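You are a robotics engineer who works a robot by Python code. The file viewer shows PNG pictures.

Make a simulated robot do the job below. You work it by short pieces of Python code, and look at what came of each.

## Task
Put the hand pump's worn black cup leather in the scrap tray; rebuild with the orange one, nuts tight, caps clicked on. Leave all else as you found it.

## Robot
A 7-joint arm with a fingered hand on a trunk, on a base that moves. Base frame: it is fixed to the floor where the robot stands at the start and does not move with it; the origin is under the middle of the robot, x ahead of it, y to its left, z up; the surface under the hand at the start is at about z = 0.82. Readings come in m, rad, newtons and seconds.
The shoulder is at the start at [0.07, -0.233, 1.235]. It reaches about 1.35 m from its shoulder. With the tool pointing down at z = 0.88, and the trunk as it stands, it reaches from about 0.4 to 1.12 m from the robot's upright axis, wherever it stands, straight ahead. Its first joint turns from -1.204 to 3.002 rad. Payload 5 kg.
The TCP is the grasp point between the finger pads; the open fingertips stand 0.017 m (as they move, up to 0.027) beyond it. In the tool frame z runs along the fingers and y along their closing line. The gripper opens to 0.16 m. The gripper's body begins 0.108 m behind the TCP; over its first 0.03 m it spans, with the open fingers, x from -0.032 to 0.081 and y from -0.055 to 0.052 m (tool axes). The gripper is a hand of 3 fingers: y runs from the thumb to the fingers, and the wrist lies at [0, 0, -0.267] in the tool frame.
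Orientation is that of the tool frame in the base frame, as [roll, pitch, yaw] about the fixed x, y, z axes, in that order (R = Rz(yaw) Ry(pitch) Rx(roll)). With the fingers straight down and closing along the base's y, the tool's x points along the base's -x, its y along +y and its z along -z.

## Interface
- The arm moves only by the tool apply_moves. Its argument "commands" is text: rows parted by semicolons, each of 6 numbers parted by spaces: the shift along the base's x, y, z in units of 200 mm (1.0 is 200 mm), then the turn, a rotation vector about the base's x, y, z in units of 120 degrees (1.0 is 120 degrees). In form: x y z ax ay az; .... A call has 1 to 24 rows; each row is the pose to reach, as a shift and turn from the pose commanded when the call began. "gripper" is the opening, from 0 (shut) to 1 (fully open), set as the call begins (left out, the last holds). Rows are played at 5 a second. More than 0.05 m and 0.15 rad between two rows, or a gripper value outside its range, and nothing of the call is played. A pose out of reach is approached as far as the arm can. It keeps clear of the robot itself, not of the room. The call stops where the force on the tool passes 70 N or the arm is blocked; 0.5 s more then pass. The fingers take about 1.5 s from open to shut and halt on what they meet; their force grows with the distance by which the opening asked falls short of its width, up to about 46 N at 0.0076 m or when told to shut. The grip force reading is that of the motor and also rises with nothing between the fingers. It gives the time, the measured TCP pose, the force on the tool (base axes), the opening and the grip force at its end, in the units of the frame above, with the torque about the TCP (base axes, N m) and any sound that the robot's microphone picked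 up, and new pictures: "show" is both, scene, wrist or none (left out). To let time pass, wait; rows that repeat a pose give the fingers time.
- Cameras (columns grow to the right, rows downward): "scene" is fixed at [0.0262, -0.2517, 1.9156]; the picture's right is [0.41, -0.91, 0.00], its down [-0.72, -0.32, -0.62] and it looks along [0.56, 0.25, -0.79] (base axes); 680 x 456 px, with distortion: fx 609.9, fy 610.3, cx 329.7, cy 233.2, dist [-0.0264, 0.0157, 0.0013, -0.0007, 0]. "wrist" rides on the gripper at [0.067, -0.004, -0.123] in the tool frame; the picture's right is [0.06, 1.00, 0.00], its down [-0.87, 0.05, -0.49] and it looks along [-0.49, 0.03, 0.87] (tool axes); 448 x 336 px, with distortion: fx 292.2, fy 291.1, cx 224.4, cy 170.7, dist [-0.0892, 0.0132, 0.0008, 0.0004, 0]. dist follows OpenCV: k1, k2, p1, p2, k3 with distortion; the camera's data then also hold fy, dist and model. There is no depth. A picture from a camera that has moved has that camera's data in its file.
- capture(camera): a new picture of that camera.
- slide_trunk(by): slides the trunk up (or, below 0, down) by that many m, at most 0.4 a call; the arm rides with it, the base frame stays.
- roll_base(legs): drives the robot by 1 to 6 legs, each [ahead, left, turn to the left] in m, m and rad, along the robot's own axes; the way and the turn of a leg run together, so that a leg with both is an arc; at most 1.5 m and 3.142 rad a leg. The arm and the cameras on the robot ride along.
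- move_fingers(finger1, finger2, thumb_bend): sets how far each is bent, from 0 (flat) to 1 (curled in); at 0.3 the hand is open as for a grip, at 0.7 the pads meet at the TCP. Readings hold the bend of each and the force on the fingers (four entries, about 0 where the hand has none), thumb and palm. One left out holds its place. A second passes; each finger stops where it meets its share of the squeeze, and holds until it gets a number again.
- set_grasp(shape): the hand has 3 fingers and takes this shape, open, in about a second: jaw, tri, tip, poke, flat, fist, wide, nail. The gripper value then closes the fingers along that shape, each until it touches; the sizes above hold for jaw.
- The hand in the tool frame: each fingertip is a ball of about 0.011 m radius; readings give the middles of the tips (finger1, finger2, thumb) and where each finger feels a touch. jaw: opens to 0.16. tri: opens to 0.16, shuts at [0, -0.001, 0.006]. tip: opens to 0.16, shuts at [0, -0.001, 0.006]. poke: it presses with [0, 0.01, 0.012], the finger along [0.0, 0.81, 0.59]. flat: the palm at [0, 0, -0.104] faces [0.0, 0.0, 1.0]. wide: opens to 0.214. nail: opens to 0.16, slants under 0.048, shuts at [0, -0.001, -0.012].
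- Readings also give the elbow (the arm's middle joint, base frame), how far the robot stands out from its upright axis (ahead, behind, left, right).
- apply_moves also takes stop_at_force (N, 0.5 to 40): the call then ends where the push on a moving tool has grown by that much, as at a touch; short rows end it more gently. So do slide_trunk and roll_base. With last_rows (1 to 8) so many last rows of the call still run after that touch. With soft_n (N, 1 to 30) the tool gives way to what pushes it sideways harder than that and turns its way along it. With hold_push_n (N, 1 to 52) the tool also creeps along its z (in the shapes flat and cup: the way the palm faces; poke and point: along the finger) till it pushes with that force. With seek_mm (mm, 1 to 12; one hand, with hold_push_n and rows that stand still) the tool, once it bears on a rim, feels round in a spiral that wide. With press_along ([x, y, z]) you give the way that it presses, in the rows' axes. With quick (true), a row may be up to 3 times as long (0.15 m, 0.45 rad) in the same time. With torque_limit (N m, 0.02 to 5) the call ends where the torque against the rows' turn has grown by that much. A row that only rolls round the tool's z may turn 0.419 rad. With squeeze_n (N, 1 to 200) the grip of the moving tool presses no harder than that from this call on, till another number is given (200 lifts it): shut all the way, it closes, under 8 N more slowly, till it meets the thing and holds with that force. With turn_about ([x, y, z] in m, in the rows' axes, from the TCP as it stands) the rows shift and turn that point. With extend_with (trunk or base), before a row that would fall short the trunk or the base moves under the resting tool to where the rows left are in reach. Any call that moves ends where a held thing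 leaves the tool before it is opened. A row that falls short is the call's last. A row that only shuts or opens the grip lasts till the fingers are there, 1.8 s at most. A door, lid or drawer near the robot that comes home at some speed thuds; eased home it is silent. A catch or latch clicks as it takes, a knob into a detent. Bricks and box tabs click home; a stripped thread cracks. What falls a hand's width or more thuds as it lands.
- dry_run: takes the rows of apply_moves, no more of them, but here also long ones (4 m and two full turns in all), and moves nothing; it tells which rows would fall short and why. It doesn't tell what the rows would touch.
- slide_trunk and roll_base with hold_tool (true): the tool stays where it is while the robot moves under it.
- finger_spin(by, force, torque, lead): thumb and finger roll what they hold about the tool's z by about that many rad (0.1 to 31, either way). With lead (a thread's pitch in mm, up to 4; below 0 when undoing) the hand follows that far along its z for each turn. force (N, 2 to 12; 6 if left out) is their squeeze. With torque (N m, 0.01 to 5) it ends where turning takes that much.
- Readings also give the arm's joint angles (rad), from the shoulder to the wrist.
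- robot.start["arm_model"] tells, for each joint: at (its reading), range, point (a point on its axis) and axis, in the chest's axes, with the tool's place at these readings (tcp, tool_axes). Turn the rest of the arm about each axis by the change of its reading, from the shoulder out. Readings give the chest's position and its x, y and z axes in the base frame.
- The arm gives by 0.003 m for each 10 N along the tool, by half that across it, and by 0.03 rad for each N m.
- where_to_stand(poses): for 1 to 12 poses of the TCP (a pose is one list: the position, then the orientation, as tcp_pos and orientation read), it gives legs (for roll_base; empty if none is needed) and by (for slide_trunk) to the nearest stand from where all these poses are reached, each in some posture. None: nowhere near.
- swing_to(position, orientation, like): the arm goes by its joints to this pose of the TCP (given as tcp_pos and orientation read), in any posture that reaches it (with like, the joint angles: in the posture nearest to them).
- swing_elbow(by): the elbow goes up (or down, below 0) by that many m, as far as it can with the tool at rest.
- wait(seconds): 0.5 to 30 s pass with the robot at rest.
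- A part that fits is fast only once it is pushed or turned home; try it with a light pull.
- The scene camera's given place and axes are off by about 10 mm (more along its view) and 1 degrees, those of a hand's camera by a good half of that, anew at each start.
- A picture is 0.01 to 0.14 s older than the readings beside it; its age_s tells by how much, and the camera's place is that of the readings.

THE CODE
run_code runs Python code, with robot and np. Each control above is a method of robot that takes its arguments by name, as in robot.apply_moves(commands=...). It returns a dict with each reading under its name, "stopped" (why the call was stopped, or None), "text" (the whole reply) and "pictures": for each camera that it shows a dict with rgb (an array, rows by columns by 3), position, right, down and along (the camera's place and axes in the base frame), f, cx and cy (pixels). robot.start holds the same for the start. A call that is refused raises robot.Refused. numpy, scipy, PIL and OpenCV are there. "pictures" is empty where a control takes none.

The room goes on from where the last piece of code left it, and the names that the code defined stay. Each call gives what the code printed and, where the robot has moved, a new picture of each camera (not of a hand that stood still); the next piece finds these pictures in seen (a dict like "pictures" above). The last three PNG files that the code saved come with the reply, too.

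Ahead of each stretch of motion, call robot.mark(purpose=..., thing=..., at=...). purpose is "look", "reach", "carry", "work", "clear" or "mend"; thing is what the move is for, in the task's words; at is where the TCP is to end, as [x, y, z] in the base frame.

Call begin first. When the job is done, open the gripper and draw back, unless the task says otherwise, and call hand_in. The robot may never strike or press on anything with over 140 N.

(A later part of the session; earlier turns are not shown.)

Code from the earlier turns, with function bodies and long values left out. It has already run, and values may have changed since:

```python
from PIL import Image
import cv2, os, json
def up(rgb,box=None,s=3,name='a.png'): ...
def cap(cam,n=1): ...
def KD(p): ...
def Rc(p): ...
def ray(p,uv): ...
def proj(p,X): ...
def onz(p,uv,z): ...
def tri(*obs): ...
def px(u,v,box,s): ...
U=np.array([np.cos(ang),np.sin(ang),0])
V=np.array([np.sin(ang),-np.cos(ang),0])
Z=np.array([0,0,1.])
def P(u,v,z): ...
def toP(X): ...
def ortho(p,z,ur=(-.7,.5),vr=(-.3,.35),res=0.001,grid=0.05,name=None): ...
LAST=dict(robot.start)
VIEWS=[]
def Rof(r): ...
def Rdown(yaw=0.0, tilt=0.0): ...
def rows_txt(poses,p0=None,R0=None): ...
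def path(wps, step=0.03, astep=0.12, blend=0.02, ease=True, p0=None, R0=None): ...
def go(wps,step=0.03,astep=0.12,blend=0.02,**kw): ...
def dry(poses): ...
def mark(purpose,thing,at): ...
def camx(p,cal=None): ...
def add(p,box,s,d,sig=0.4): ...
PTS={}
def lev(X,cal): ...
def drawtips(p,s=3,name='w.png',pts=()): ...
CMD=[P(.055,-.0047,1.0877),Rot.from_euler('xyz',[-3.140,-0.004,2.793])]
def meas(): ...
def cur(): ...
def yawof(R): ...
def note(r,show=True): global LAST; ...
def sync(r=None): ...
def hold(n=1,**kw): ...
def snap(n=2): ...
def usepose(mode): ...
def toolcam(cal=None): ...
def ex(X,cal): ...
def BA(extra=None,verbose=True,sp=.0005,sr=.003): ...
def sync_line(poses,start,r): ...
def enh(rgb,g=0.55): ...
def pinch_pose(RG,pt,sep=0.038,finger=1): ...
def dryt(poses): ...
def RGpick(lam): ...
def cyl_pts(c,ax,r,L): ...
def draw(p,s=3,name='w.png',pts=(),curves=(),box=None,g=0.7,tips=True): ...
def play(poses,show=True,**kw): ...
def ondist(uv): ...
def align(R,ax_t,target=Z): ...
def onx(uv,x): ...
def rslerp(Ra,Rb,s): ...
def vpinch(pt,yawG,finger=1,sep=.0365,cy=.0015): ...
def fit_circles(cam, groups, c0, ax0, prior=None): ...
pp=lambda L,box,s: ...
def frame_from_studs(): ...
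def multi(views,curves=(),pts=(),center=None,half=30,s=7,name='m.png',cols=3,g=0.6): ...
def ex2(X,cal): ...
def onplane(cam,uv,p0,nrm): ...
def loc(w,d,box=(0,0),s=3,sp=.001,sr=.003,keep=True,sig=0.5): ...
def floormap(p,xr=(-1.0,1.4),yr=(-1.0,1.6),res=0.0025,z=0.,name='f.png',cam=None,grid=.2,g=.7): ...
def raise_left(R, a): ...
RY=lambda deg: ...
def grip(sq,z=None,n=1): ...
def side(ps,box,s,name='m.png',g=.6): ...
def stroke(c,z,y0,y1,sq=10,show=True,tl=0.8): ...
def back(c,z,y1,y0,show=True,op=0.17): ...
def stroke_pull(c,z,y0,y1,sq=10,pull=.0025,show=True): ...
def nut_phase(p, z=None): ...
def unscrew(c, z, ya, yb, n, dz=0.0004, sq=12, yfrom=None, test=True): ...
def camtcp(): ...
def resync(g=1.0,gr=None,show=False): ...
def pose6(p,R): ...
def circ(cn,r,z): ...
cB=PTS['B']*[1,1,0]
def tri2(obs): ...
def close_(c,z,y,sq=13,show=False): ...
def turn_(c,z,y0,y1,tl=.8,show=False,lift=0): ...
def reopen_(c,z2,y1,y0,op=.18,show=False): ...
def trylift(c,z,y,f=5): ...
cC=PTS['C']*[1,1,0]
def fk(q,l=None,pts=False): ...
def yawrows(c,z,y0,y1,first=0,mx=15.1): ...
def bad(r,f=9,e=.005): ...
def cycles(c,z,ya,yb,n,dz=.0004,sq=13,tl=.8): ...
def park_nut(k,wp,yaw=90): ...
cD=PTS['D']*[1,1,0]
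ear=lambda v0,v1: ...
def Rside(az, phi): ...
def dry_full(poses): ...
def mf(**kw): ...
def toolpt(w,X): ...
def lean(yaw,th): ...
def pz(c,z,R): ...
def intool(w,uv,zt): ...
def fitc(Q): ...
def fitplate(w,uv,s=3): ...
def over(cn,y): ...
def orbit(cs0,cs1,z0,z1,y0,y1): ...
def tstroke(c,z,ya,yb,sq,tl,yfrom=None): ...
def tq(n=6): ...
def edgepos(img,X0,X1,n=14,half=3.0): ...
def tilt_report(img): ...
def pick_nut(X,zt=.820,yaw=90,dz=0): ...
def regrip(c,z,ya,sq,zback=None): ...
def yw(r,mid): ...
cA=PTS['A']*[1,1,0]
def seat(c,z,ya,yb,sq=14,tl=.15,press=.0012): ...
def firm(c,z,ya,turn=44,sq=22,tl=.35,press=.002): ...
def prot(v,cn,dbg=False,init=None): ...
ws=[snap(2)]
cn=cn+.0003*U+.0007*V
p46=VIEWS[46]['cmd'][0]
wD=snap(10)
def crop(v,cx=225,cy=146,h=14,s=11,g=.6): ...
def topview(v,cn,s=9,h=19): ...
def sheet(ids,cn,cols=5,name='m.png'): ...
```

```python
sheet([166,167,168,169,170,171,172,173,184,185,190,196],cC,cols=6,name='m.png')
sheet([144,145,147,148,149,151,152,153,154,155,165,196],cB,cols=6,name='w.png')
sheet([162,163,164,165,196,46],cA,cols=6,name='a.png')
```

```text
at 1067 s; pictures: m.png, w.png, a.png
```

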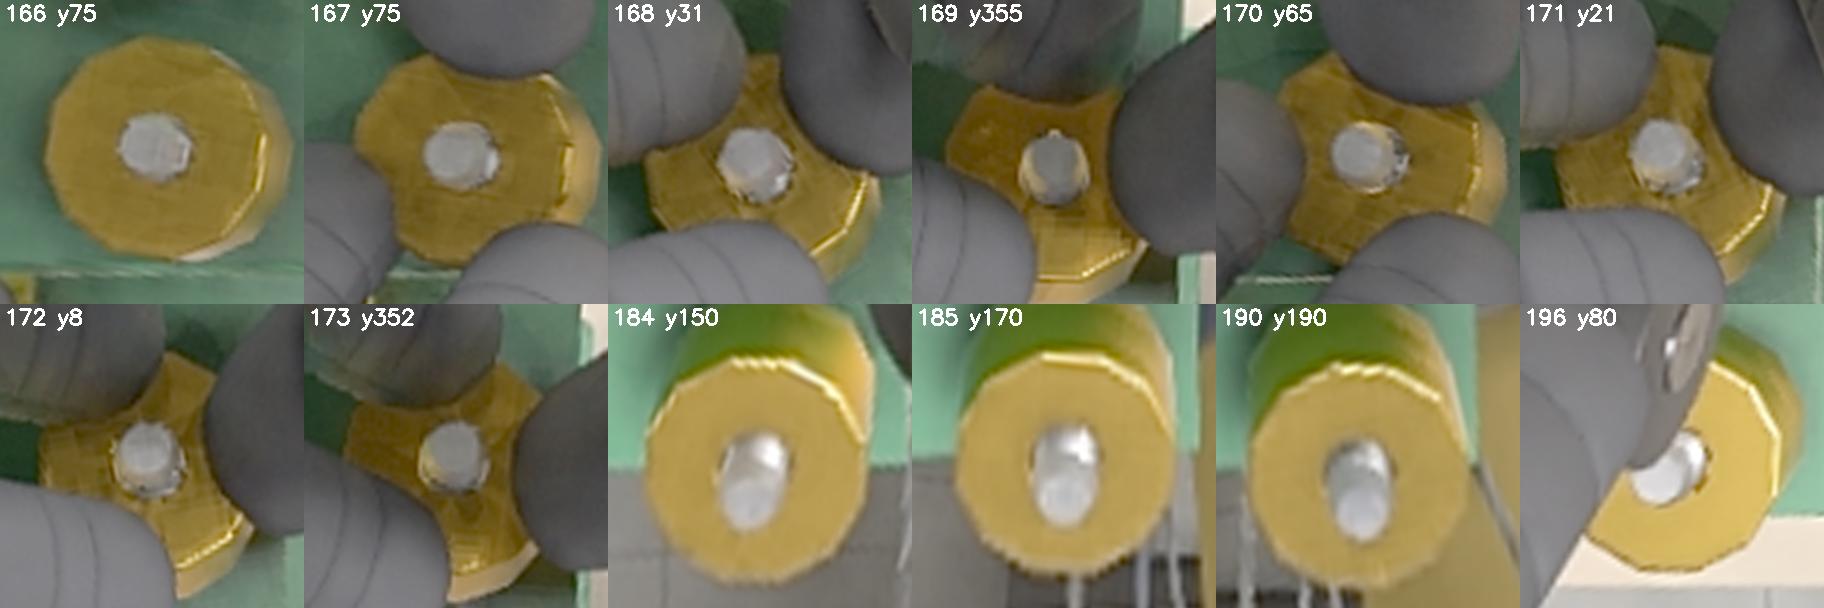

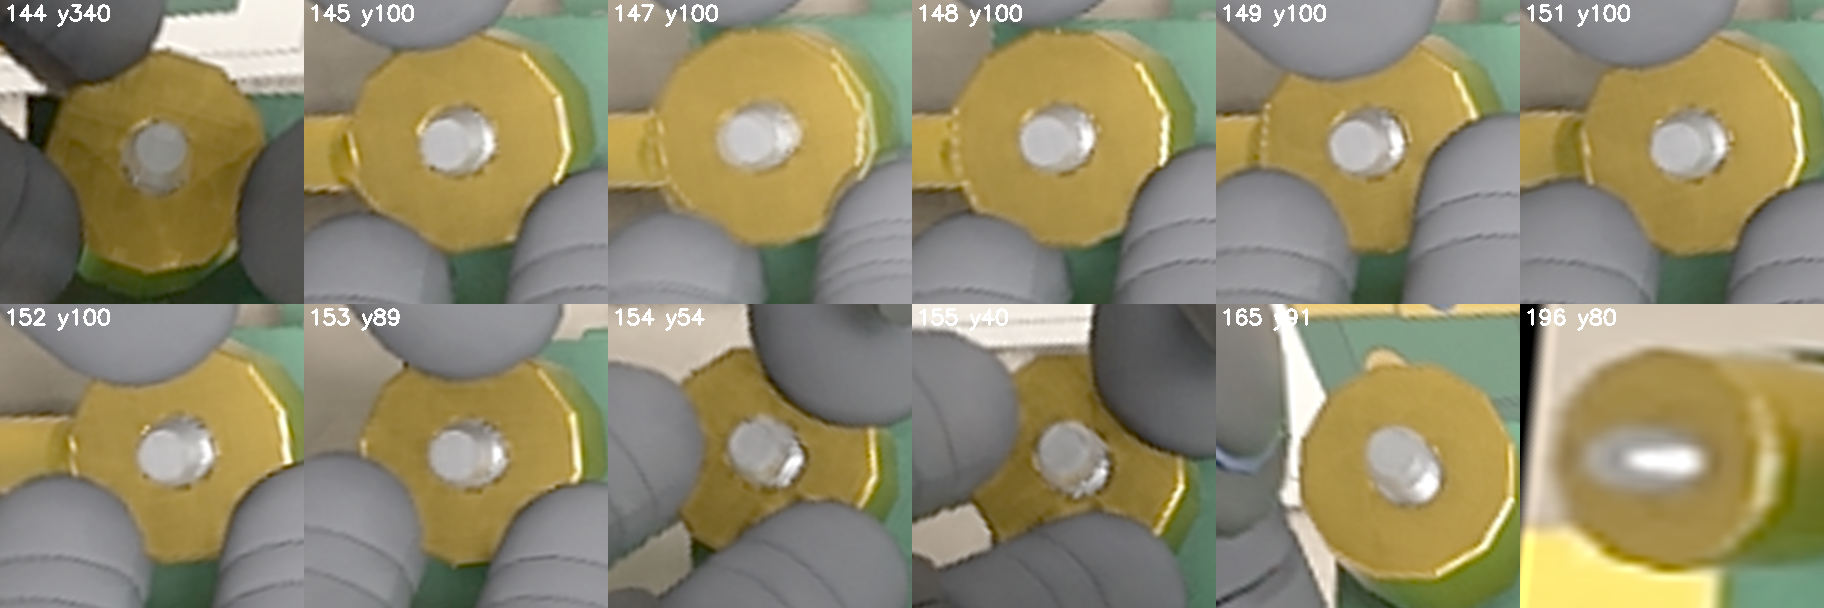

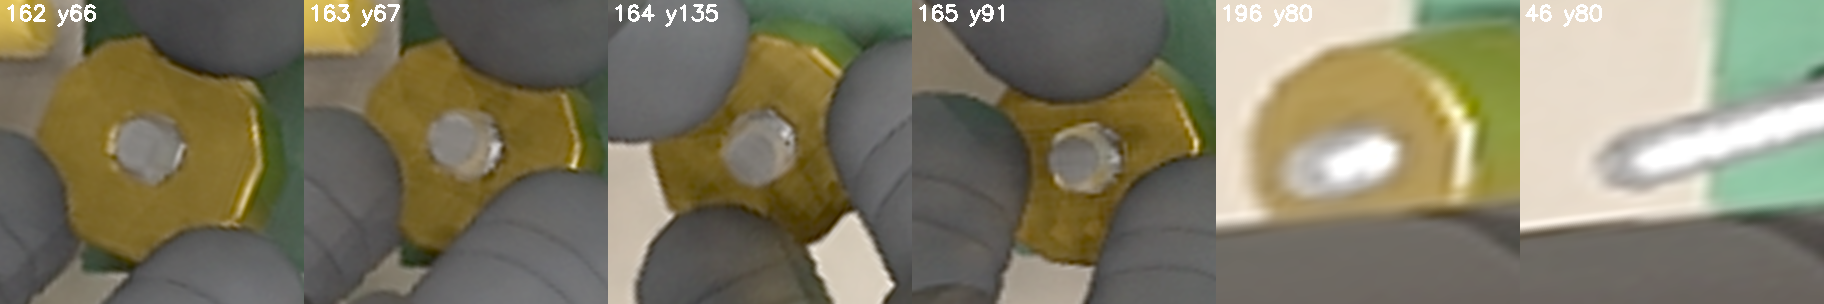

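```python
c=cC+.0008*U+.0003*V
ps=path([(P(-.101,.03,1.016),RY(88)),(P(-.101,-.02,1.016),RY(98)),(c+1.002*Z,RY(108)),(c+.9856*Z,RY(112))],step=.016,astep=.13,blend=.01)
print(len(ps),dryt(ps))
mark('reach','nut',c+.9856*Z)
r=play(ps,gripper=.19)
w=snap(4); w['tcp'],w['R']=w['cmd']; iC=len(VIEWS)-1
draw(w,6,'w.png',[PTS['C']],[],(160,80,320,210),tips=False)
```

```text
9 every row is in reach
t=1069.1 P [-94.8 -34.5 985.9] cmd [-94.6 -33.3 985.6] yaw 112.0 dR [ 0.007 -0.001 -0.001] F [-0.3  0.1 -0.7] T [-0.01 -0.01  0.03] op 0.0308 ff 0.1 [0.0, 0.0, 0.0, 0.0, 0.1, 0.0] | stop: None
    ["joints allow a turn about the tool's z of: [2.967, -2.967]"]
   cam-tcp [-94.  -32.9 986.4]
at 1069 s; pictures: scene, wrist, w.png
```

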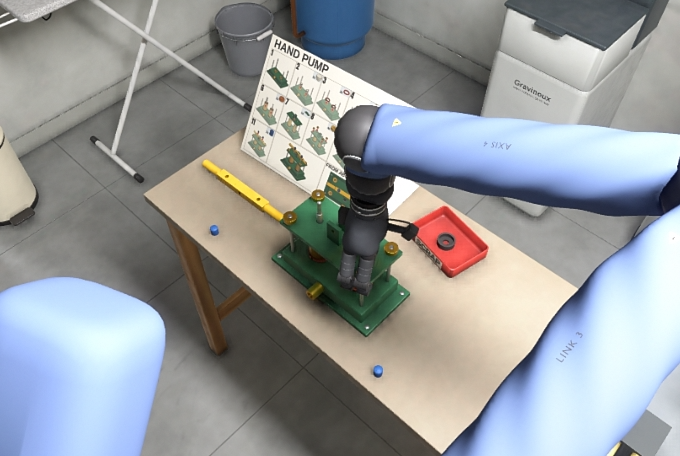

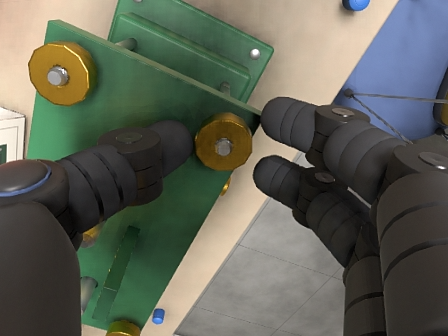

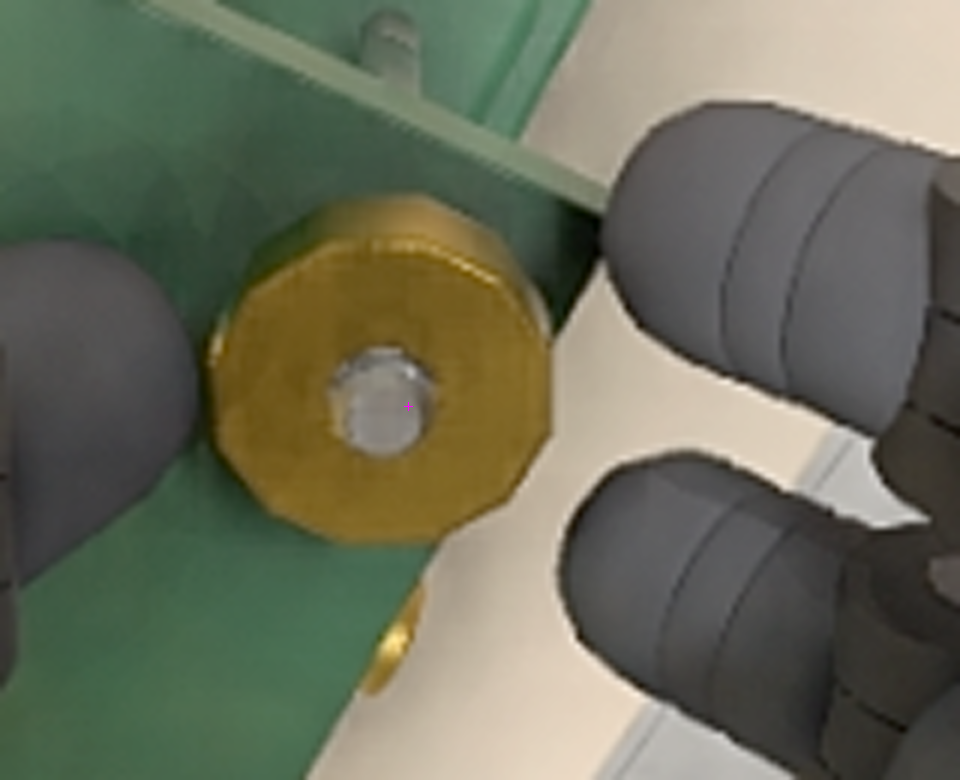

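```python
c=c+.0004*U+.0010*V
mark('work','nut',c+.9848*Z)
r=play([(c+.9850*Z,RY(112))]*3,gripper=0.0,squeeze_n=16)
print((np.array(r['fingertips'])*1000).round(0).tolist())
snap(2)
for y1 in (91,70,49):
    y0=yw(LAST,70); n=int(np.ceil((y0-y1)/7.5))
    r=play([(c+.9844*Z,RY(y)) for y in np.linspace(y0,y1,n+1)[1:]],torque_limit=.3)
    tp=np.array(r['fingertips'])*1000; print('yaw %.1f'%yw(r,70),tp.round(0).tolist())
    snap(2)
    if bad(r,10) or r['ft_torque'][2]>.3 or tp[0,1]<5: break
sheet(list(range(iC,len(VIEWS))),cC,cols=5)
```

```text
t=1070.2 P [-95.  -31.6 985.7] cmd [-94.2 -32.3 985. ] yaw 111.8 dR [ 0.007  0.    -0.003] F [-0.  -0.3 -0.1] T [ 0.05  0.01 -0.01] op 0.016 ff 11.4 [2.0, 2.8, 0.0, 0.0, 4.7, 0.1] | stop: None
    ['mean force: [0.1, -0.26, 0.43]', 'touch: [[0.0096, 0.0109, 0.0058], [-0.0089, 0.0112, 0.0062], [-0.0003, -0.0123, 0.0056]]', "joints allow a turn about the tool's z of: [2.967, -2.967]"]
[[14.0, 17.0, 6.0], [-15.0, 17.0, 7.0], [0.0, -23.0, 5.0]]
   cam-tcp [-93.4 -32.2 986.6]
t=1071.3 P [-94.7 -32.5 984.4] cmd [-94.2 -32.3 984.4] yaw 90.9 dR [ 0.005  0.004 -0.001] F [ 0.2 -0.6  0. ] T [-0.04 -0.05  0.09] op 0.016 ff 16.0 [6.9, 5.8, 0.0, 0.0, 10.1, 0.0] | stop: None
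    ['touch: [[0.0091, 0.0106, 0.0055], [-0.0104, 0.0108, 0.0052], [0.0006, -0.0114, 0.0058]]', "joints allow a turn about the tool's z of: [2.618, -3.491]"]
yaw 90.9 [[15.0, 15.0, 6.0], [-16.0, 18.0, 6.0], [-0.0, -21.0, 4.0]]
   cam-tcp [-94.6 -32.5 985.2]
t=1072.3 P [-95.  -32.5 984.2] cmd [-94.2 -32.3 984.4] yaw 70.3 dR [ 0.004 -0.001  0.005] F [-2.3 -1.6  1.8] T [ 0.02 -0.02  0.23] op 0.0162 ff 16.0 [12.6, 7.9, 0.0, 0.1, 15.0, 0.0] | stop: None
    ['touch: [[0.0093, 0.0102, 0.005], [-0.0098, 0.0097, 0.0055], [0.0013, -0.0117, 0.0043]]', "joints allow a turn about the tool's z of: [2.269, -3.84]"]
yaw 70.3 [[15.0, 15.0, 6.0], [-15.0, 17.0, 6.0], [-0.0, -21.0, 4.0]]
   cam-tcp [-94.1 -31.9 985.3]
t=1073.4 P [-95.9 -33.  984.5] cmd [-94.2 -32.3 984.4] yaw 49.4 dR [0.002 0.006 0.007] F [-4.8 -2.9  1.2] T [-0.03 -0.01  0.37] op 0.0162 ff 16.4 [17.8, 8.5, 0.0, 0.0, 17.0, 0.0] | stop: None
    ['touch: [[0.0094, 0.0097, 0.0051], [-0.011, 0.0101, 0.0065], [0.0022, -0.0122, 0.0052]]', "joints allow a turn about the tool's z of: [1.92, -4.189]"]
yaw 49.4 [[14.0, 14.0, 5.0], [-15.0, 17.0, 6.0], [-0.0, -21.0, 4.0]]
   cam-tcp [-95.9 -32.  985.1]
at 1073 s; pictures: scene, wrist, m.png
```

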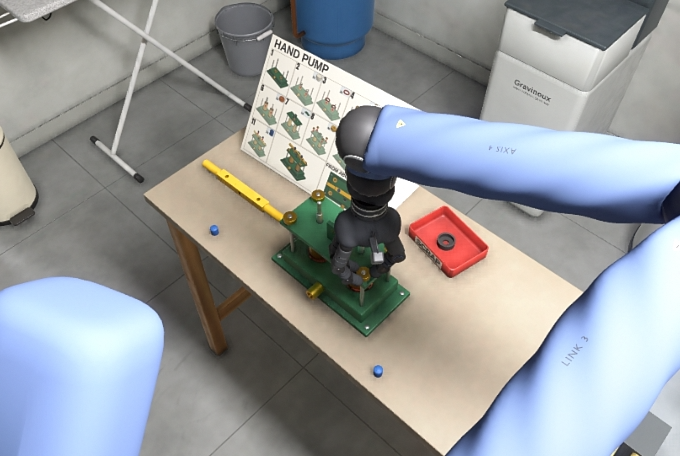

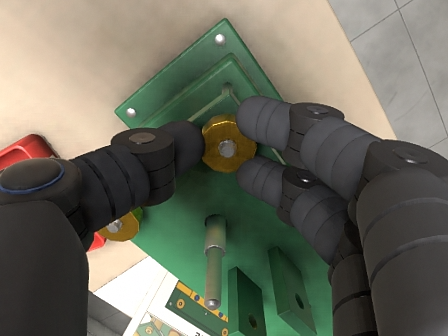

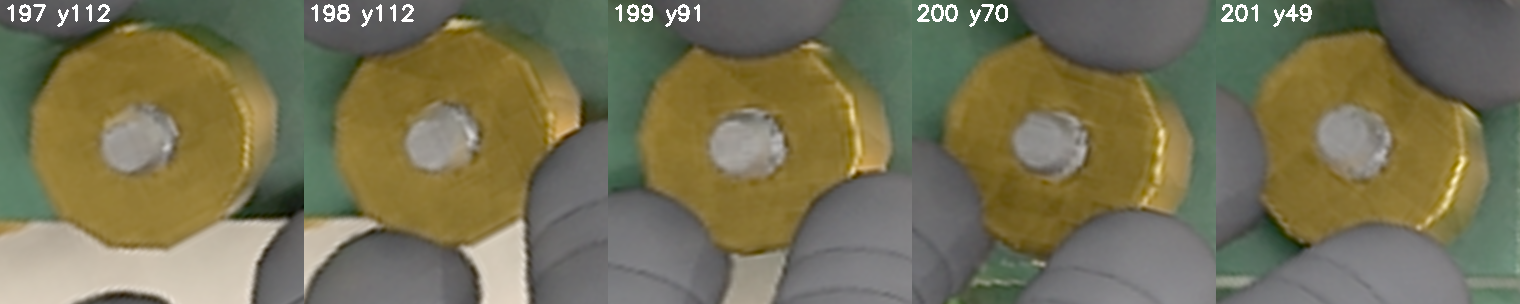

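```python
c=c-.0006*U-.0004*V
r=play([(c+.9842*Z,RY(y)) for y in (44,39,35)],torque_limit=.25)
print('yaw %.1f'%yw(r,70),(np.array(r['fingertips'])*1000).round(0).tolist())
snap(2)
mark('clear','nut',c+.986*Z)
y=yawof(CMD[1])
r=play([(c+.985*Z,RY(y))]*3,gripper=.2)
snap(4)
sheet(list(range(iC+3,len(VIEWS))),cC,cols=4)
```

```text
t=1074.4 P [-96.4 -33.3 984.1] cmd [-94.8 -32.7 984.2] yaw 35.2 dR [0.007 0.002 0.004] F [-4.4 -3.6  1.2] T [0.   0.   0.12] op 0.0148 ff 16.1 [10.6, 8.4, 0.0, 0.1, 12.5, 0.1] | stop: None
    ['touch: [[0.0099, 0.0088, 0.0054], [-0.0097, 0.0128, 0.0062], [-0.0017, -0.0117, 0.004]]', "joints allow a turn about the tool's z of: [1.571, -4.363]"]
yaw 35.2 [[15.0, 11.0, 6.0], [-15.0, 16.0, 6.0], [-0.0, -19.0, 4.0]]
   cam-tcp [-95.5 -32.3 984.8]
t=1076.4 P [-94.1 -33.1 985.1] cmd [-94.8 -32.7 985. ] yaw 35.1 dR [0.006 0.004 0.002] F [ 0.7 -0.6  0.6] T [-0.01  0.    0.01] op 0.032 ff 0.1 [0.1, 0.0, 0.0, 0.0, 0.0, 0.2] | stop: None
    ['mean force: [-0.04, 0.23, 0.18]', "joints allow a turn about the tool's z of: [1.571, -4.363]"]
   cam-tcp [-94.4 -31.1 985.5]
at 1076 s; pictures: scene, wrist, m.png
```

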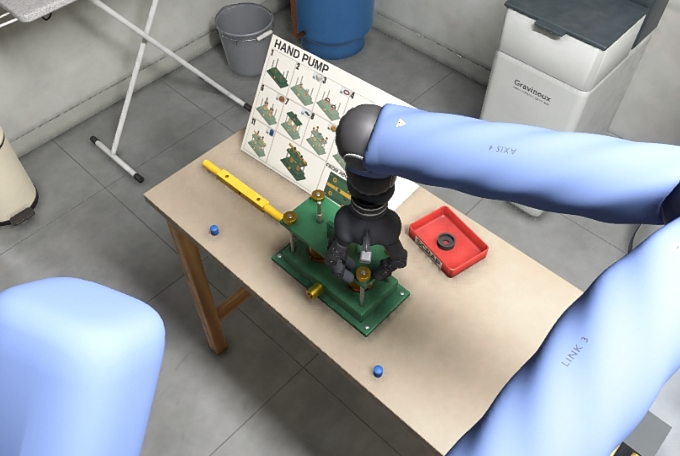

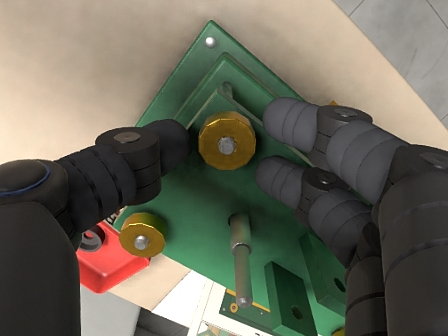

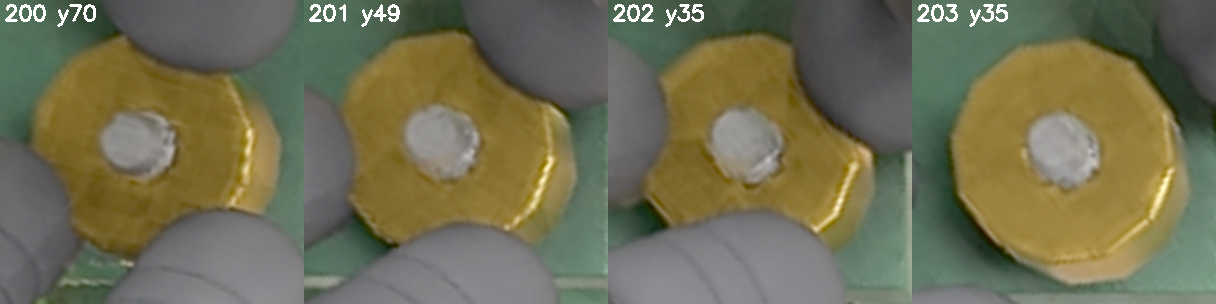

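```python
def capf(n=24):
    ims=[np.asarray(robot.capture(camera='wrist')['pictures']['wrist']['rgb']).astype(float) for i in range(n)]
    return np.mean(ims,0)
v203=dict(VIEWS[203]); v203['rgb']=capf(24).round().astype(np.uint8)
def tex(v,cn,s=10):
    t=topview(v,cn,s,16).astype(float); g=t[...,:2].mean(2)
    h=g-cv2.GaussianBlur(g,(0,0),2.0*s); h=cv2.GaussianBlur(h,(0,0),.25*s)
    return np.clip(128+h*22,0,255).astype(np.uint8)
vs=[VIEWS[i] for i in (166,197,198,199,200,201,202)]+[v203]
t=[tex(v,cC) for v in vs]
Image.fromarray(np.vstack([np.hstack(t[:4]),np.hstack(t[4:])])).save('m.png')
```

```text
at 1076 s; pictures: m.png
```

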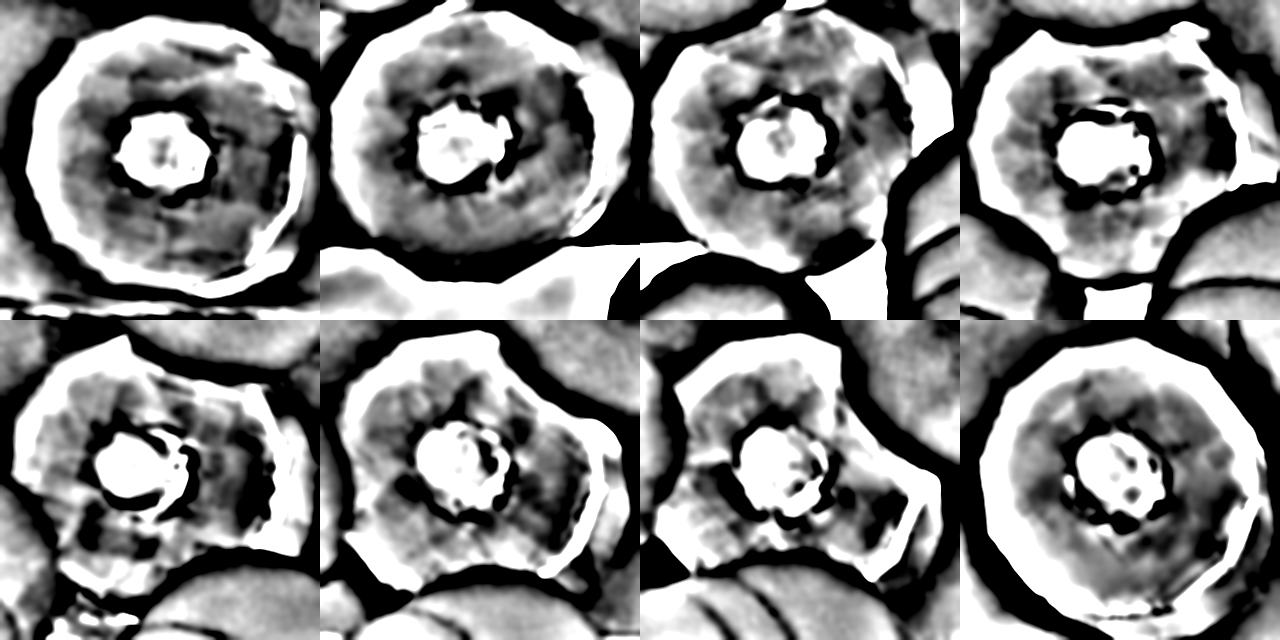

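```python
i0=len(VIEWS)-1
mark('work','nut',c+.9845*Z)
r=play([(c+.985*Z,RY(y)) for y in (42,49)],show=False)
r=play([(c+.9848*Z,RY(49))]*4,gripper=0.0,squeeze_n=17)
print((np.array(r['fingertips'])*1000).round(0).tolist())
snap(2)
r=play([(c+.9843*Z,RY(y)) for y in (45,41,37)],torque_limit=.4)
print('yaw %.1f'%yw(r,70),(np.array(r['fingertips'])*1000).round(0).tolist())
snap(2)
sheet(list(range(i0,len(VIEWS))),cC,cols=3)
```

```text
t=1078.9 P [-93.9 -33.  983.9] cmd [-94.8 -32.7 984.8] yaw 48.9 dR [ 0.004  0.006 -0.002] F [ 0.1 -0.7 -0.5] T [0.01 0.07 0.06] op 0.0159 ff 17.2 [6.2, 7.8, 0.0, 0.0, 12.1, 0.0] | stop: None
    ['mean force: [-0.68, 1.09, 0.02]', 'touch: [[0.0088, 0.0123, 0.0055], [-0.0115, 0.0095, 0.0064], [0.001, -0.0126, 0.0039]]', "joints allow a turn about the tool's z of: [1.92, -4.189]"]
[[15.0, 16.0, 6.0], [-15.0, 16.0, 6.0], [0.0, -19.0, 4.0]]
   cam-tcp [-94.8 -32.2 984.8]
t=1079.8 P [-94.3 -33.3 984.1] cmd [-94.8 -32.7 984.3] yaw 37.4 dR [0.003 0.004 0.007] F [-1.7 -0.9 -0.3] T [ 0.04 -0.01  0.29] op 0.0158 ff 17.1 [13.1, 10.3, 0.0, 0.0, 15.1, 0.0] | stop: None
    ['touch: [[0.0103, 0.0119, 0.0061], [-0.0094, 0.0096, 0.0061], [0.0003, -0.0129, 0.0048]]', "joints allow a turn about the tool's z of: [1.745, -4.363]"]
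yaw 37.4 [[15.0, 16.0, 5.0], [-15.0, 16.0, 6.0], [0.0, -19.0, 4.0]]
   cam-tcp [-93.5 -32.9 984.1]
at 1080 s; pictures: scene, wrist, m.png
```

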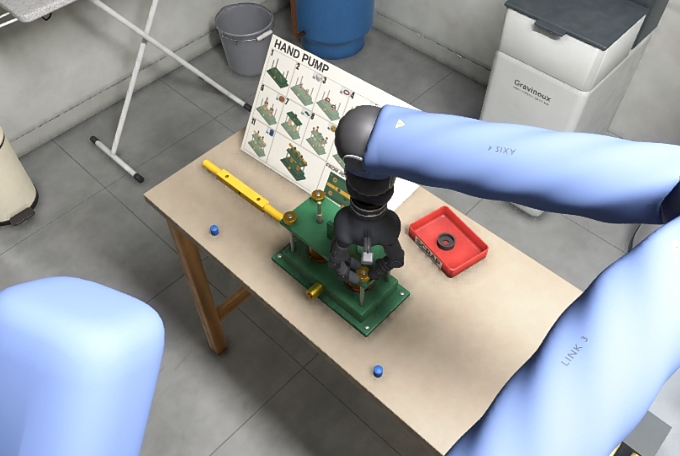

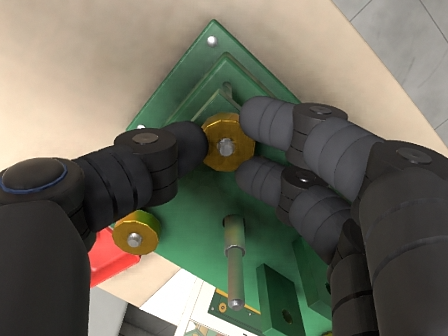

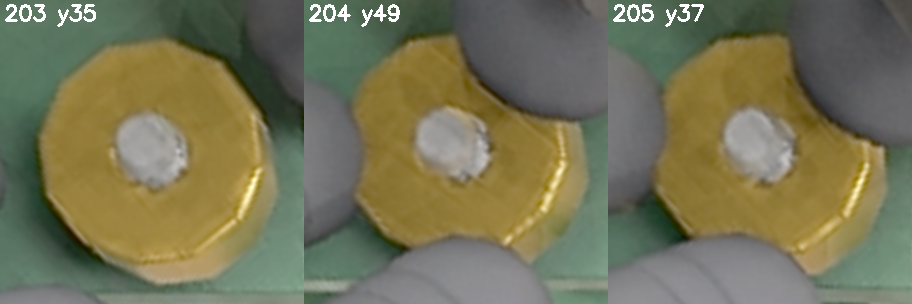

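```python
mark('clear','nut',c+1.02*Z)
r=play([(c+.985*Z,RY(38))]*2,gripper=.19,show=False)
cd=P(-.0940,.0462,0)
ps=path([(c+1.022*Z,RY(50)),(P(-.102,-.01,1.048),RY(100)),(P(-.102,.04,1.048),RY(160)),(cd+1.02*Z,RY(193)),(cd+.995*Z,RY(200)),(cd+.9858*Z,RY(200))],step=.028,astep=.147,blend=.010)
print(len(ps),dry_full(ps[:24]))
mark('reach','nut',cd+.9858*Z)
r=play(ps)
w=snap(4); w['tcp'],w['R']=w['cmd']; i0=len(VIEWS)-1
draw(w,6,'w.png',[PTS['D']],[],(160,80,320,210),tips=False)
```

```text
22 every row is in reach
t=1085.5 P [-94.9  45.7 985.8] cmd [-94.   46.2 985.8] yaw -160.0 dR [ 0.004 -0.002  0.   ] F [ 0.2  1.  -0.3] T [0.   0.01 0.02] op 0.0304 ff 0.1 [0.0, 0.0, 0.0, 0.1, 0.0, 0.0] | stop: None
    ["joints allow a turn about the tool's z of: [4.712, -1.396]"]
   cam-tcp [-94.6  45.6 987. ]
at 1086 s; pictures: scene, wrist, w.png
```

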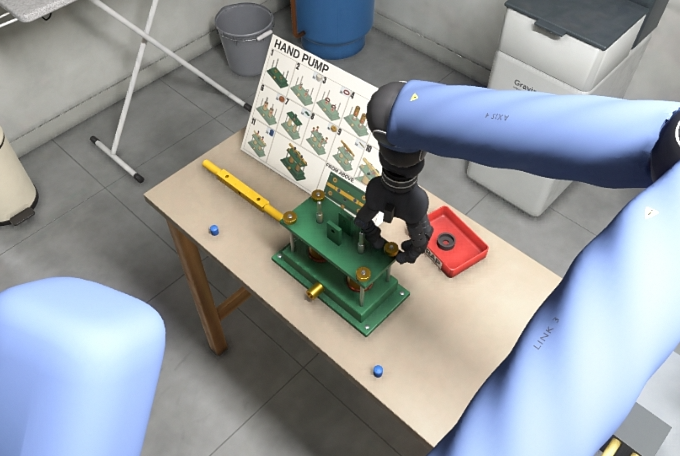

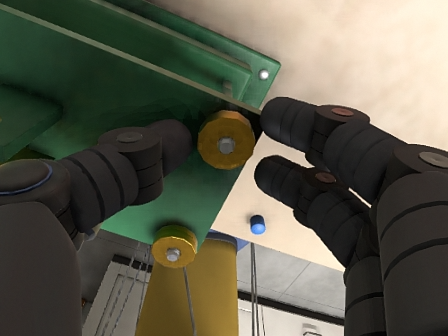

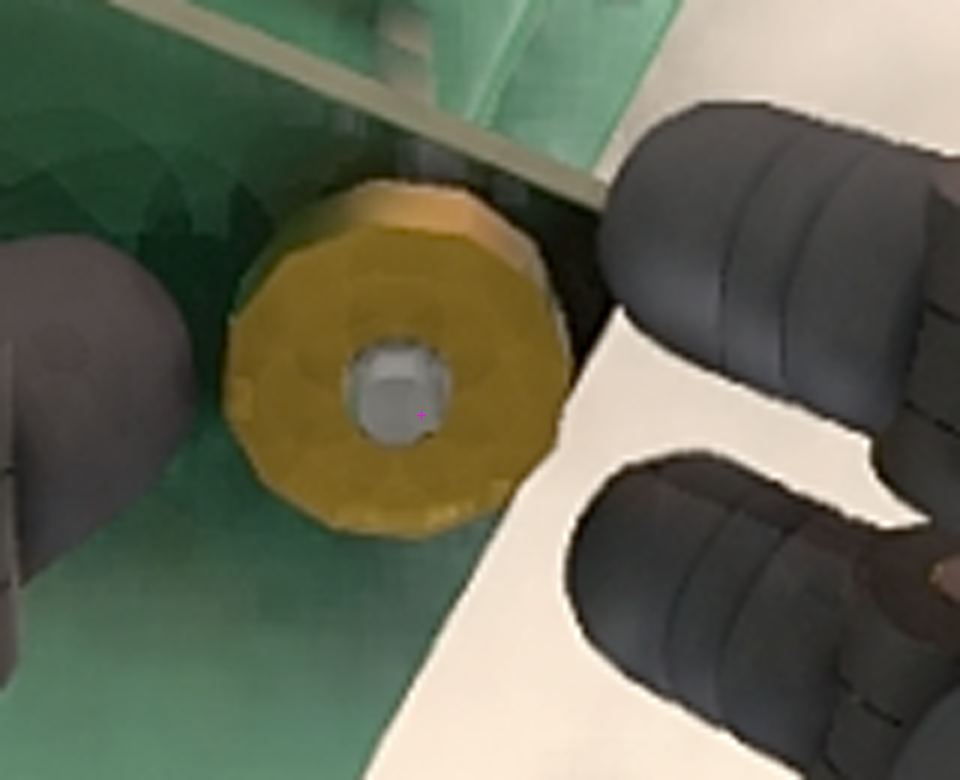

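```python
def clean(c,y0,ymin,z=.9848,sq=17,target=.28,step=13):
    r=play([(c+z*Z,RY(y0))]*5,gripper=0.0,squeeze_n=sq)
    tp=np.array(r['fingertips'])*1000; print(tp.round(0).tolist()); snap(2)
    if tp[:2,1].mean()<12.5: print('deep grip'); return r
    y=y0
    while y-step>=ymin-.1:
        c=c+np.clip(np.array(r['force'])*[1,1,0]*.00012,-.0005,.0005)
        r=play([(c+(z-.0005)*Z,RY(a)) for a in (y-step/2,y-step)],torque_limit=.45); y-=step
        tp=np.array(r['fingertips'])*1000; print('yaw %.1f'%yw(r,y),tp.round(0).tolist()); snap(2)
        if bad(r,10) or r['ft_torque'][2]>=target or tp[0,1]<10: break
    return r
c=cd+.0002*V
mark('work','nut',c+.9845*Z)
r=clean(c,200,120)
sheet(list(range(i0,len(VIEWS))),cD,cols=4)
```

```text
t=1087.0 P [-95.  46. 985.] cmd [-94.   46.4 984.8] yaw -160.0 dR [ 0.004 -0.002  0.   ] F [-0.7  0.7  0.5] T [ 0.01 -0.03  0.04] op 0.0163 ff 11.4 [4.6, 5.5, 0.0, 0.0, 8.3, 0.0] | stop: None
    ['mean force: [-0.06, -0.41, 0.1]', 'touch: [[0.0093, 0.0093, 0.0056], [-0.0099, 0.0078, 0.0063], [0.0008, -0.0127, 0.0049]]', "joints allow a turn about the tool's z of: [4.712, -1.396]"]
[[15.0, 15.0, 6.0], [-14.0, 15.0, 6.0], [0.0, -22.0, 4.0]]
   cam-tcp [-94.6  46.4 985.9]
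t=1087.8 P [-94.7  45.8 984.2] cmd [-94.1  46.5 984.3] yaw -172.6 dR [ 0.004 -0.004  0.007] F [-0.5  2.8  0.5] T [ 0.   -0.02  0.39] op 0.0158 ff 17.3 [15.8, 10.0, 0.0, 0.1, 16.5, 0.1] | stop: None
    ['touch: [[0.0088, 0.01, 0.0055], [-0.0111, 0.0091, 0.0071], [0.0015, -0.0141, 0.0053]]', "joints allow a turn about the tool's z of: [4.538, -1.571]"]
yaw 187.4 [[16.0, 14.0, 5.0], [-15.0, 15.0, 7.0], [0.0, -22.0, 4.0]]
   cam-tcp [-92.8  46.6 986.2]
at 1088 s; pictures: scene, wrist, m.png
```

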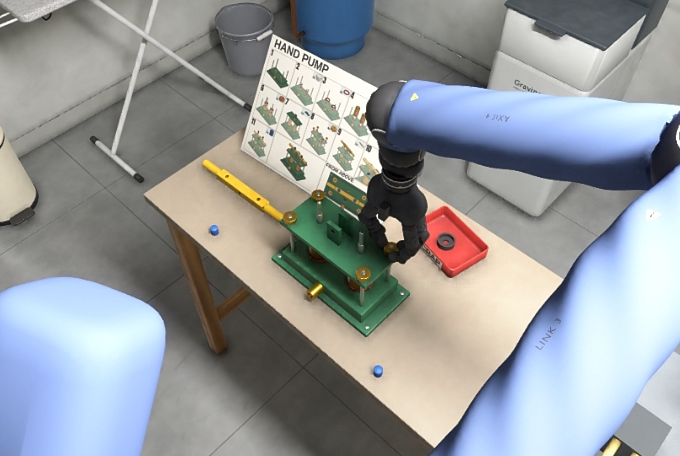

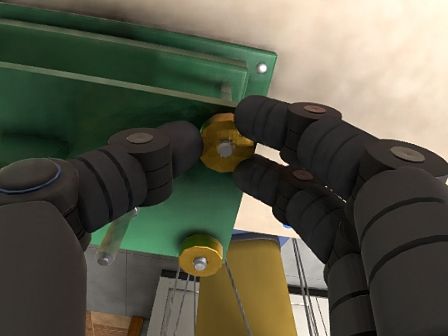

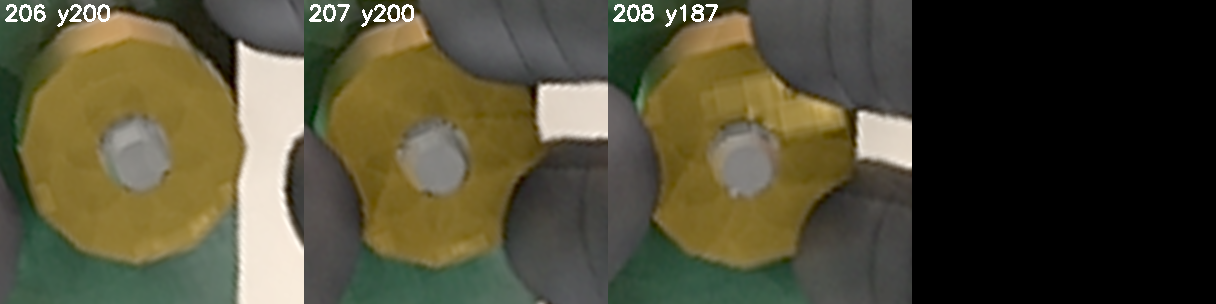

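```python
mark('clear','nut',c+1.02*Z)
r=play([(c+.985*Z,RY(188))]*2,gripper=.19,show=False)
ca=P(.1012,-.0338,0)
ps=path([(c+1.03*Z,RY(187)),(P(-.075,.035,1.056),RY(184)),(P(.085,-.03,1.056),RY(164)),(ca+1.025*Z,RY(160)),(ca+.995*Z,RY(160)),(ca+.9858*Z,RY(160))],step=.026,astep=.14,blend=.010)
print(len(ps),dry_full(ps[:24]))
mark('reach','nut',ca+.9858*Z)
r=play(ps)
w=snap(4); w['tcp'],w['R']=w['cmd']; i0=len(VIEWS)-1
draw(w,6,'w.png',[PTS['A']],[],(160,80,320,210),tips=False)
```

```text
14 every row is in reach
t=1091.9 P [101.  -33.5 986.7] cmd [101.2 -33.8 985.8] yaw 159.9 dR [ 0.002 -0.008 -0.003] F [-0.9 -0.5  0.8] T [ 0.03 -0.    0.  ] op 0.0322 ff 0.0 [0.0, 0.0, 0.1, 0.1, 0.0, 0.0] | stop: None
    ["joints allow a turn about the tool's z of: [3.84, -2.443]"]
   cam-tcp [101.8 -32.2 985.4]
at 1092 s; pictures: scene, wrist, w.png
```

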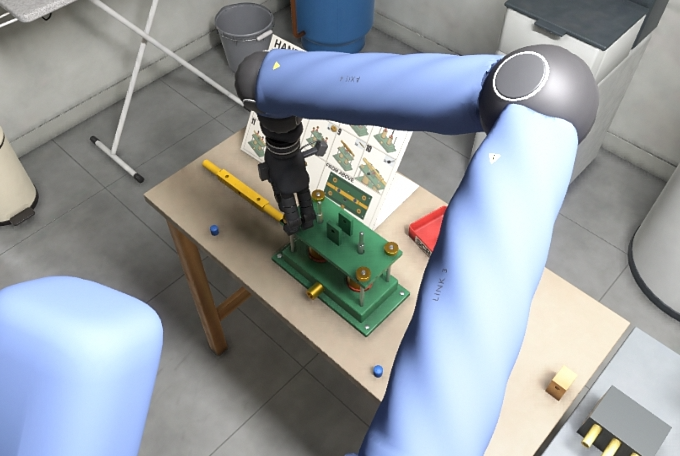

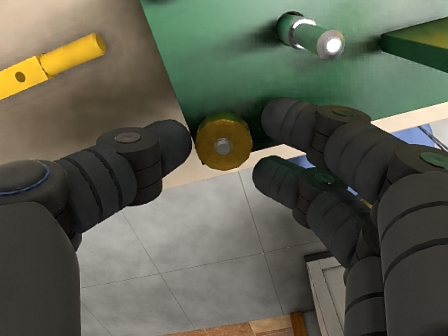

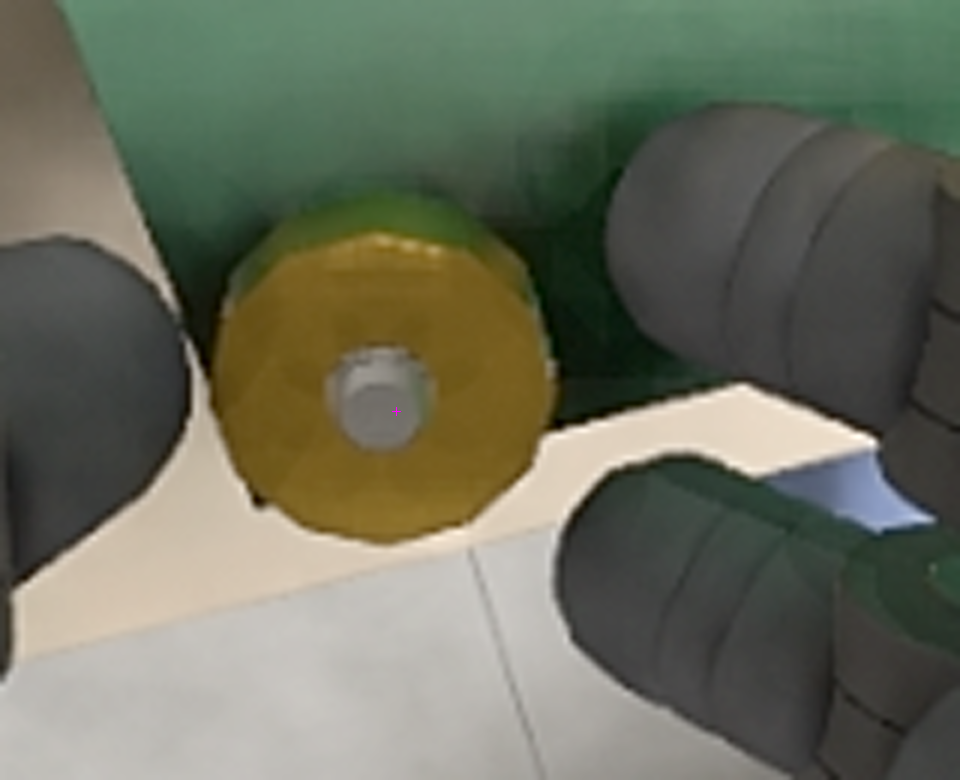

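```python
c=ca+.0010*U+.0003*V
mark('work','nut',c+.9845*Z)
r=clean(c,160,95)
sheet(list(range(i0,len(VIEWS))),cA,cols=4)
```

```text
t=1093.4 P [102.5 -33.7 983.9] cmd [102.2 -33.5 984.8] yaw 159.9 dR [ 0.002 -0.008 -0.003] F [ 0.2 -0.8 -1.1] T [ 0.    0.04 -0.02] op 0.0181 ff 17.1 [4.0, 4.2, 0.0, 0.0, 8.5, 0.1] | stop: None
    ['mean force: [0.08, 0.15, 0.0]', 'touch: [[0.0089, 0.0097, 0.0065], [-0.0091, 0.0103, 0.0057], [0.0002, -0.0129, 0.0048]]', "joints allow a turn about the tool's z of: [3.84, -2.443]"]
[[16.0, 16.0, 5.0], [-14.0, 15.0, 6.0], [0.0, -22.0, 4.0]]
   cam-tcp [103.5 -32.9 985.5]
t=1094.2 P [102.3 -33.2 983.9] cmd [102.2 -33.6 984.3] yaw 147.0 dR [ 0.007 -0.003  0.   ] F [-1.5  2.3  0.6] T [0.01 0.02 0.28] op 0.0167 ff 17.3 [14.1, 8.4, 0.0, 0.0, 15.2, 0.0] | stop: None
    ['touch: [[0.0088, 0.0096, 0.0053], [-0.0109, 0.0088, 0.0061], [0.0021, -0.0133, 0.0048]]', "joints allow a turn about the tool's z of: [3.665, -2.618]"]
yaw 147.0 [[14.0, 14.0, 5.0], [-15.0, 16.0, 6.0], [0.0, -22.0, 4.0]]
   cam-tcp [102.1 -32.9 986.1]
at 1094 s; pictures: scene, wrist, m.png
```

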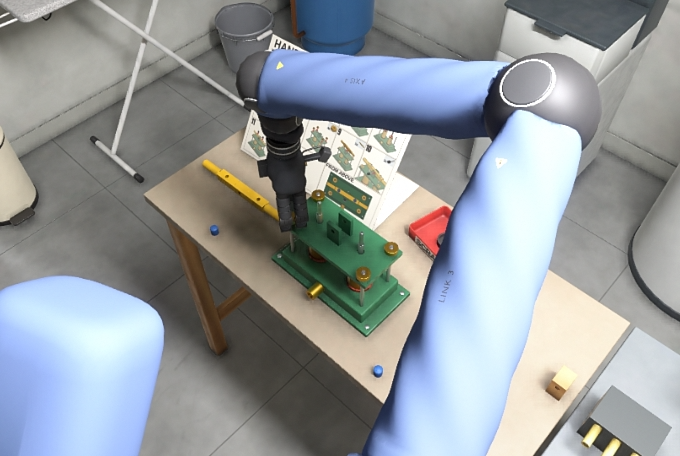

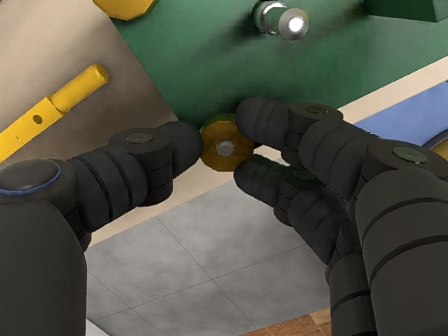

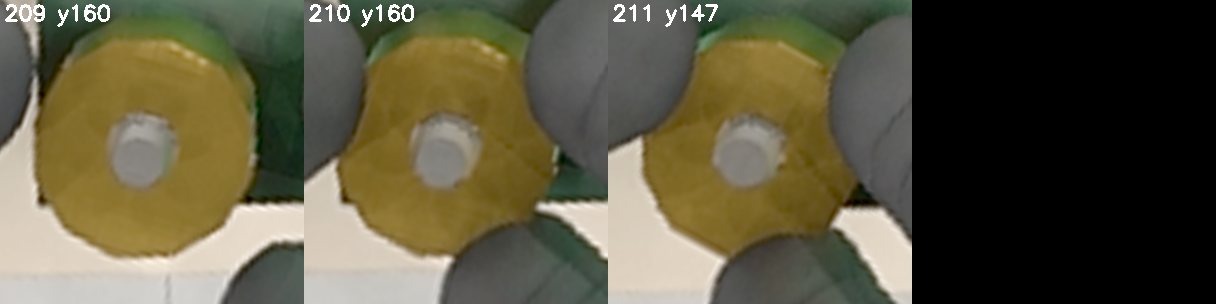

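```python
mark('clear','nut',c+1.02*Z)
r=play([(c+.985*Z,RY(148))]*2,gripper=.19,show=False)
cb=P(.1016,.0474,0)
ps=path([(c+1.015*Z,RY(138)),(P(.11,-.02,1.035),RY(108)),(P(.11,.035,1.035),RY(98)),(cb+1.01*Z,RY(100)),(cb+.993*Z,RY(100)),(cb+.9852*Z,RY(100))],step=.02,astep=.14,blend=.010)
print(len(ps),dry_full(ps[:24]))
mark('reach','nut',cb+.9852*Z)
r=play(ps)
w=snap(4); w['tcp'],w['R']=w['cmd']; i0=len(VIEWS)-1
draw(w,6,'w.png',[PTS['B']],[],(160,80,320,210),tips=False)
```

```text
12 every row is in reach
t=1097.9 P [100.2  45.8 984.6] cmd [101.6  47.4 985.2] yaw 99.9 dR [ 0.007 -0.002 -0.001] F [ 0.   0.4 -0.2] T [-0.   -0.04 -0.02] op 0.0315 ff 0.0 [0.0, 0.1, 0.0, 0.0, 0.0, 0.1] | stop: None
    ["joints allow a turn about the tool's z of: [2.967, -3.316]"]
   cam-tcp [101.   47.2 985.7]
at 1098 s; pictures: scene, wrist, w.png
```

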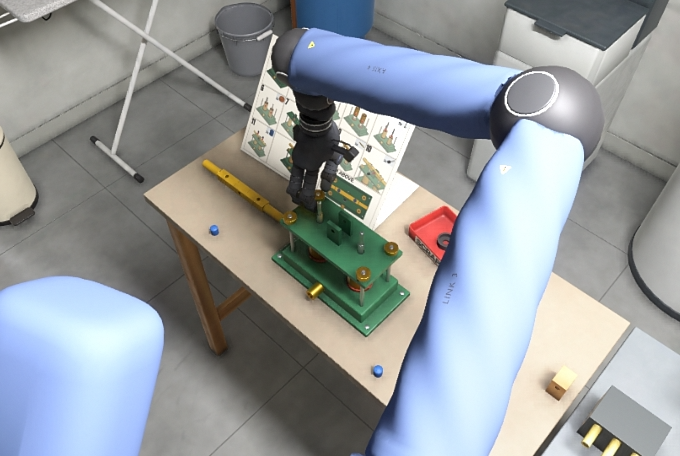

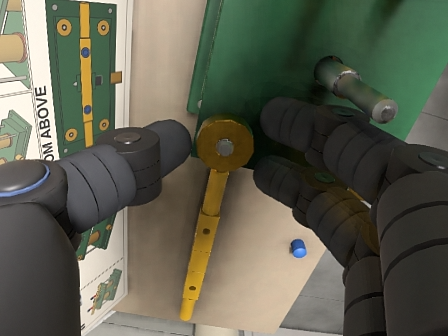

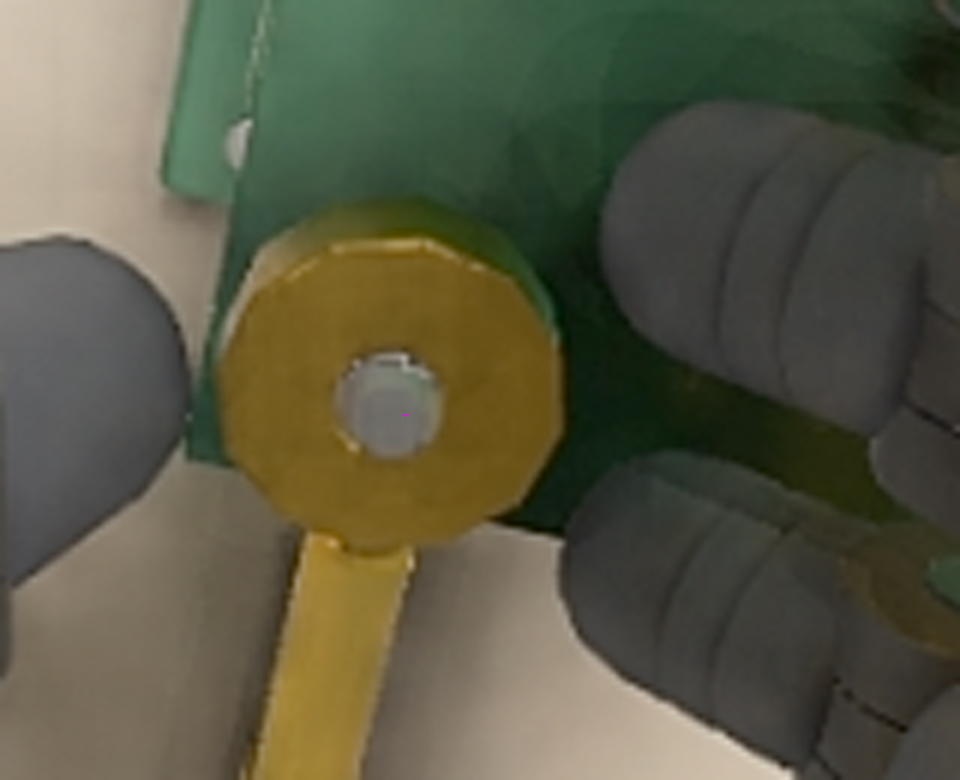

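```python
c=cb+.0005*V+.0002*U
mark('work','nut',c+.9845*Z)
r=clean(c,100,60,z=.9846,target=.25,step=12)
sheet(list(range(i0,len(VIEWS))),cB,cols=5)
```

```text
t=1099.9 P [101.8  47.4 984.4] cmd [101.8  47.9 984.6] yaw 99.9 dR [ 0.007 -0.002 -0.001] F [ 0.3 -0.5 -0.1] T [ 0.02 -0.01  0.03] op 0.0169 ff 14.1 [5.1, 5.5, 0.0, 0.0, 10.8, 0.0] | stop: None
    ['mean force: [-0.18, 0.07, -0.05]', 'touch: [[0.0096, 0.01, 0.0059], [-0.0094, 0.0091, 0.0061], [0.0, -0.0123, 0.0053]]', "joints allow a turn about the tool's z of: [2.967, -3.316]"]
[[15.0, 16.0, 7.0], [-15.0, 15.0, 6.0], [-0.0, -20.0, 4.0]]
   cam-tcp [101.7  47.8 984.6]
t=1100.8 P [101.3  47.5 984.5] cmd [101.8  47.8 984.1] yaw 88.3 dR [0.008 0.003 0.006] F [-1.6  1.7  0. ] T [-0.01  0.01  0.3 ] op 0.0163 ff 16.7 [13.6, 8.1, 0.1, 0.1, 16.7, 0.1] | stop: None
    ['touch: [[0.0092, 0.0116, 0.0047], [-0.0111, 0.0091, 0.0056], [0.0017, -0.0127, 0.0054]]', "joints allow a turn about the tool's z of: [2.793, -3.491]"]
yaw 88.3 [[15.0, 15.0, 5.0], [-15.0, 16.0, 6.0], [-0.0, -20.0, 4.0]]
   cam-tcp [102.7  48.4 985.4]
at 1101 s; pictures: scene, wrist, m.png
```

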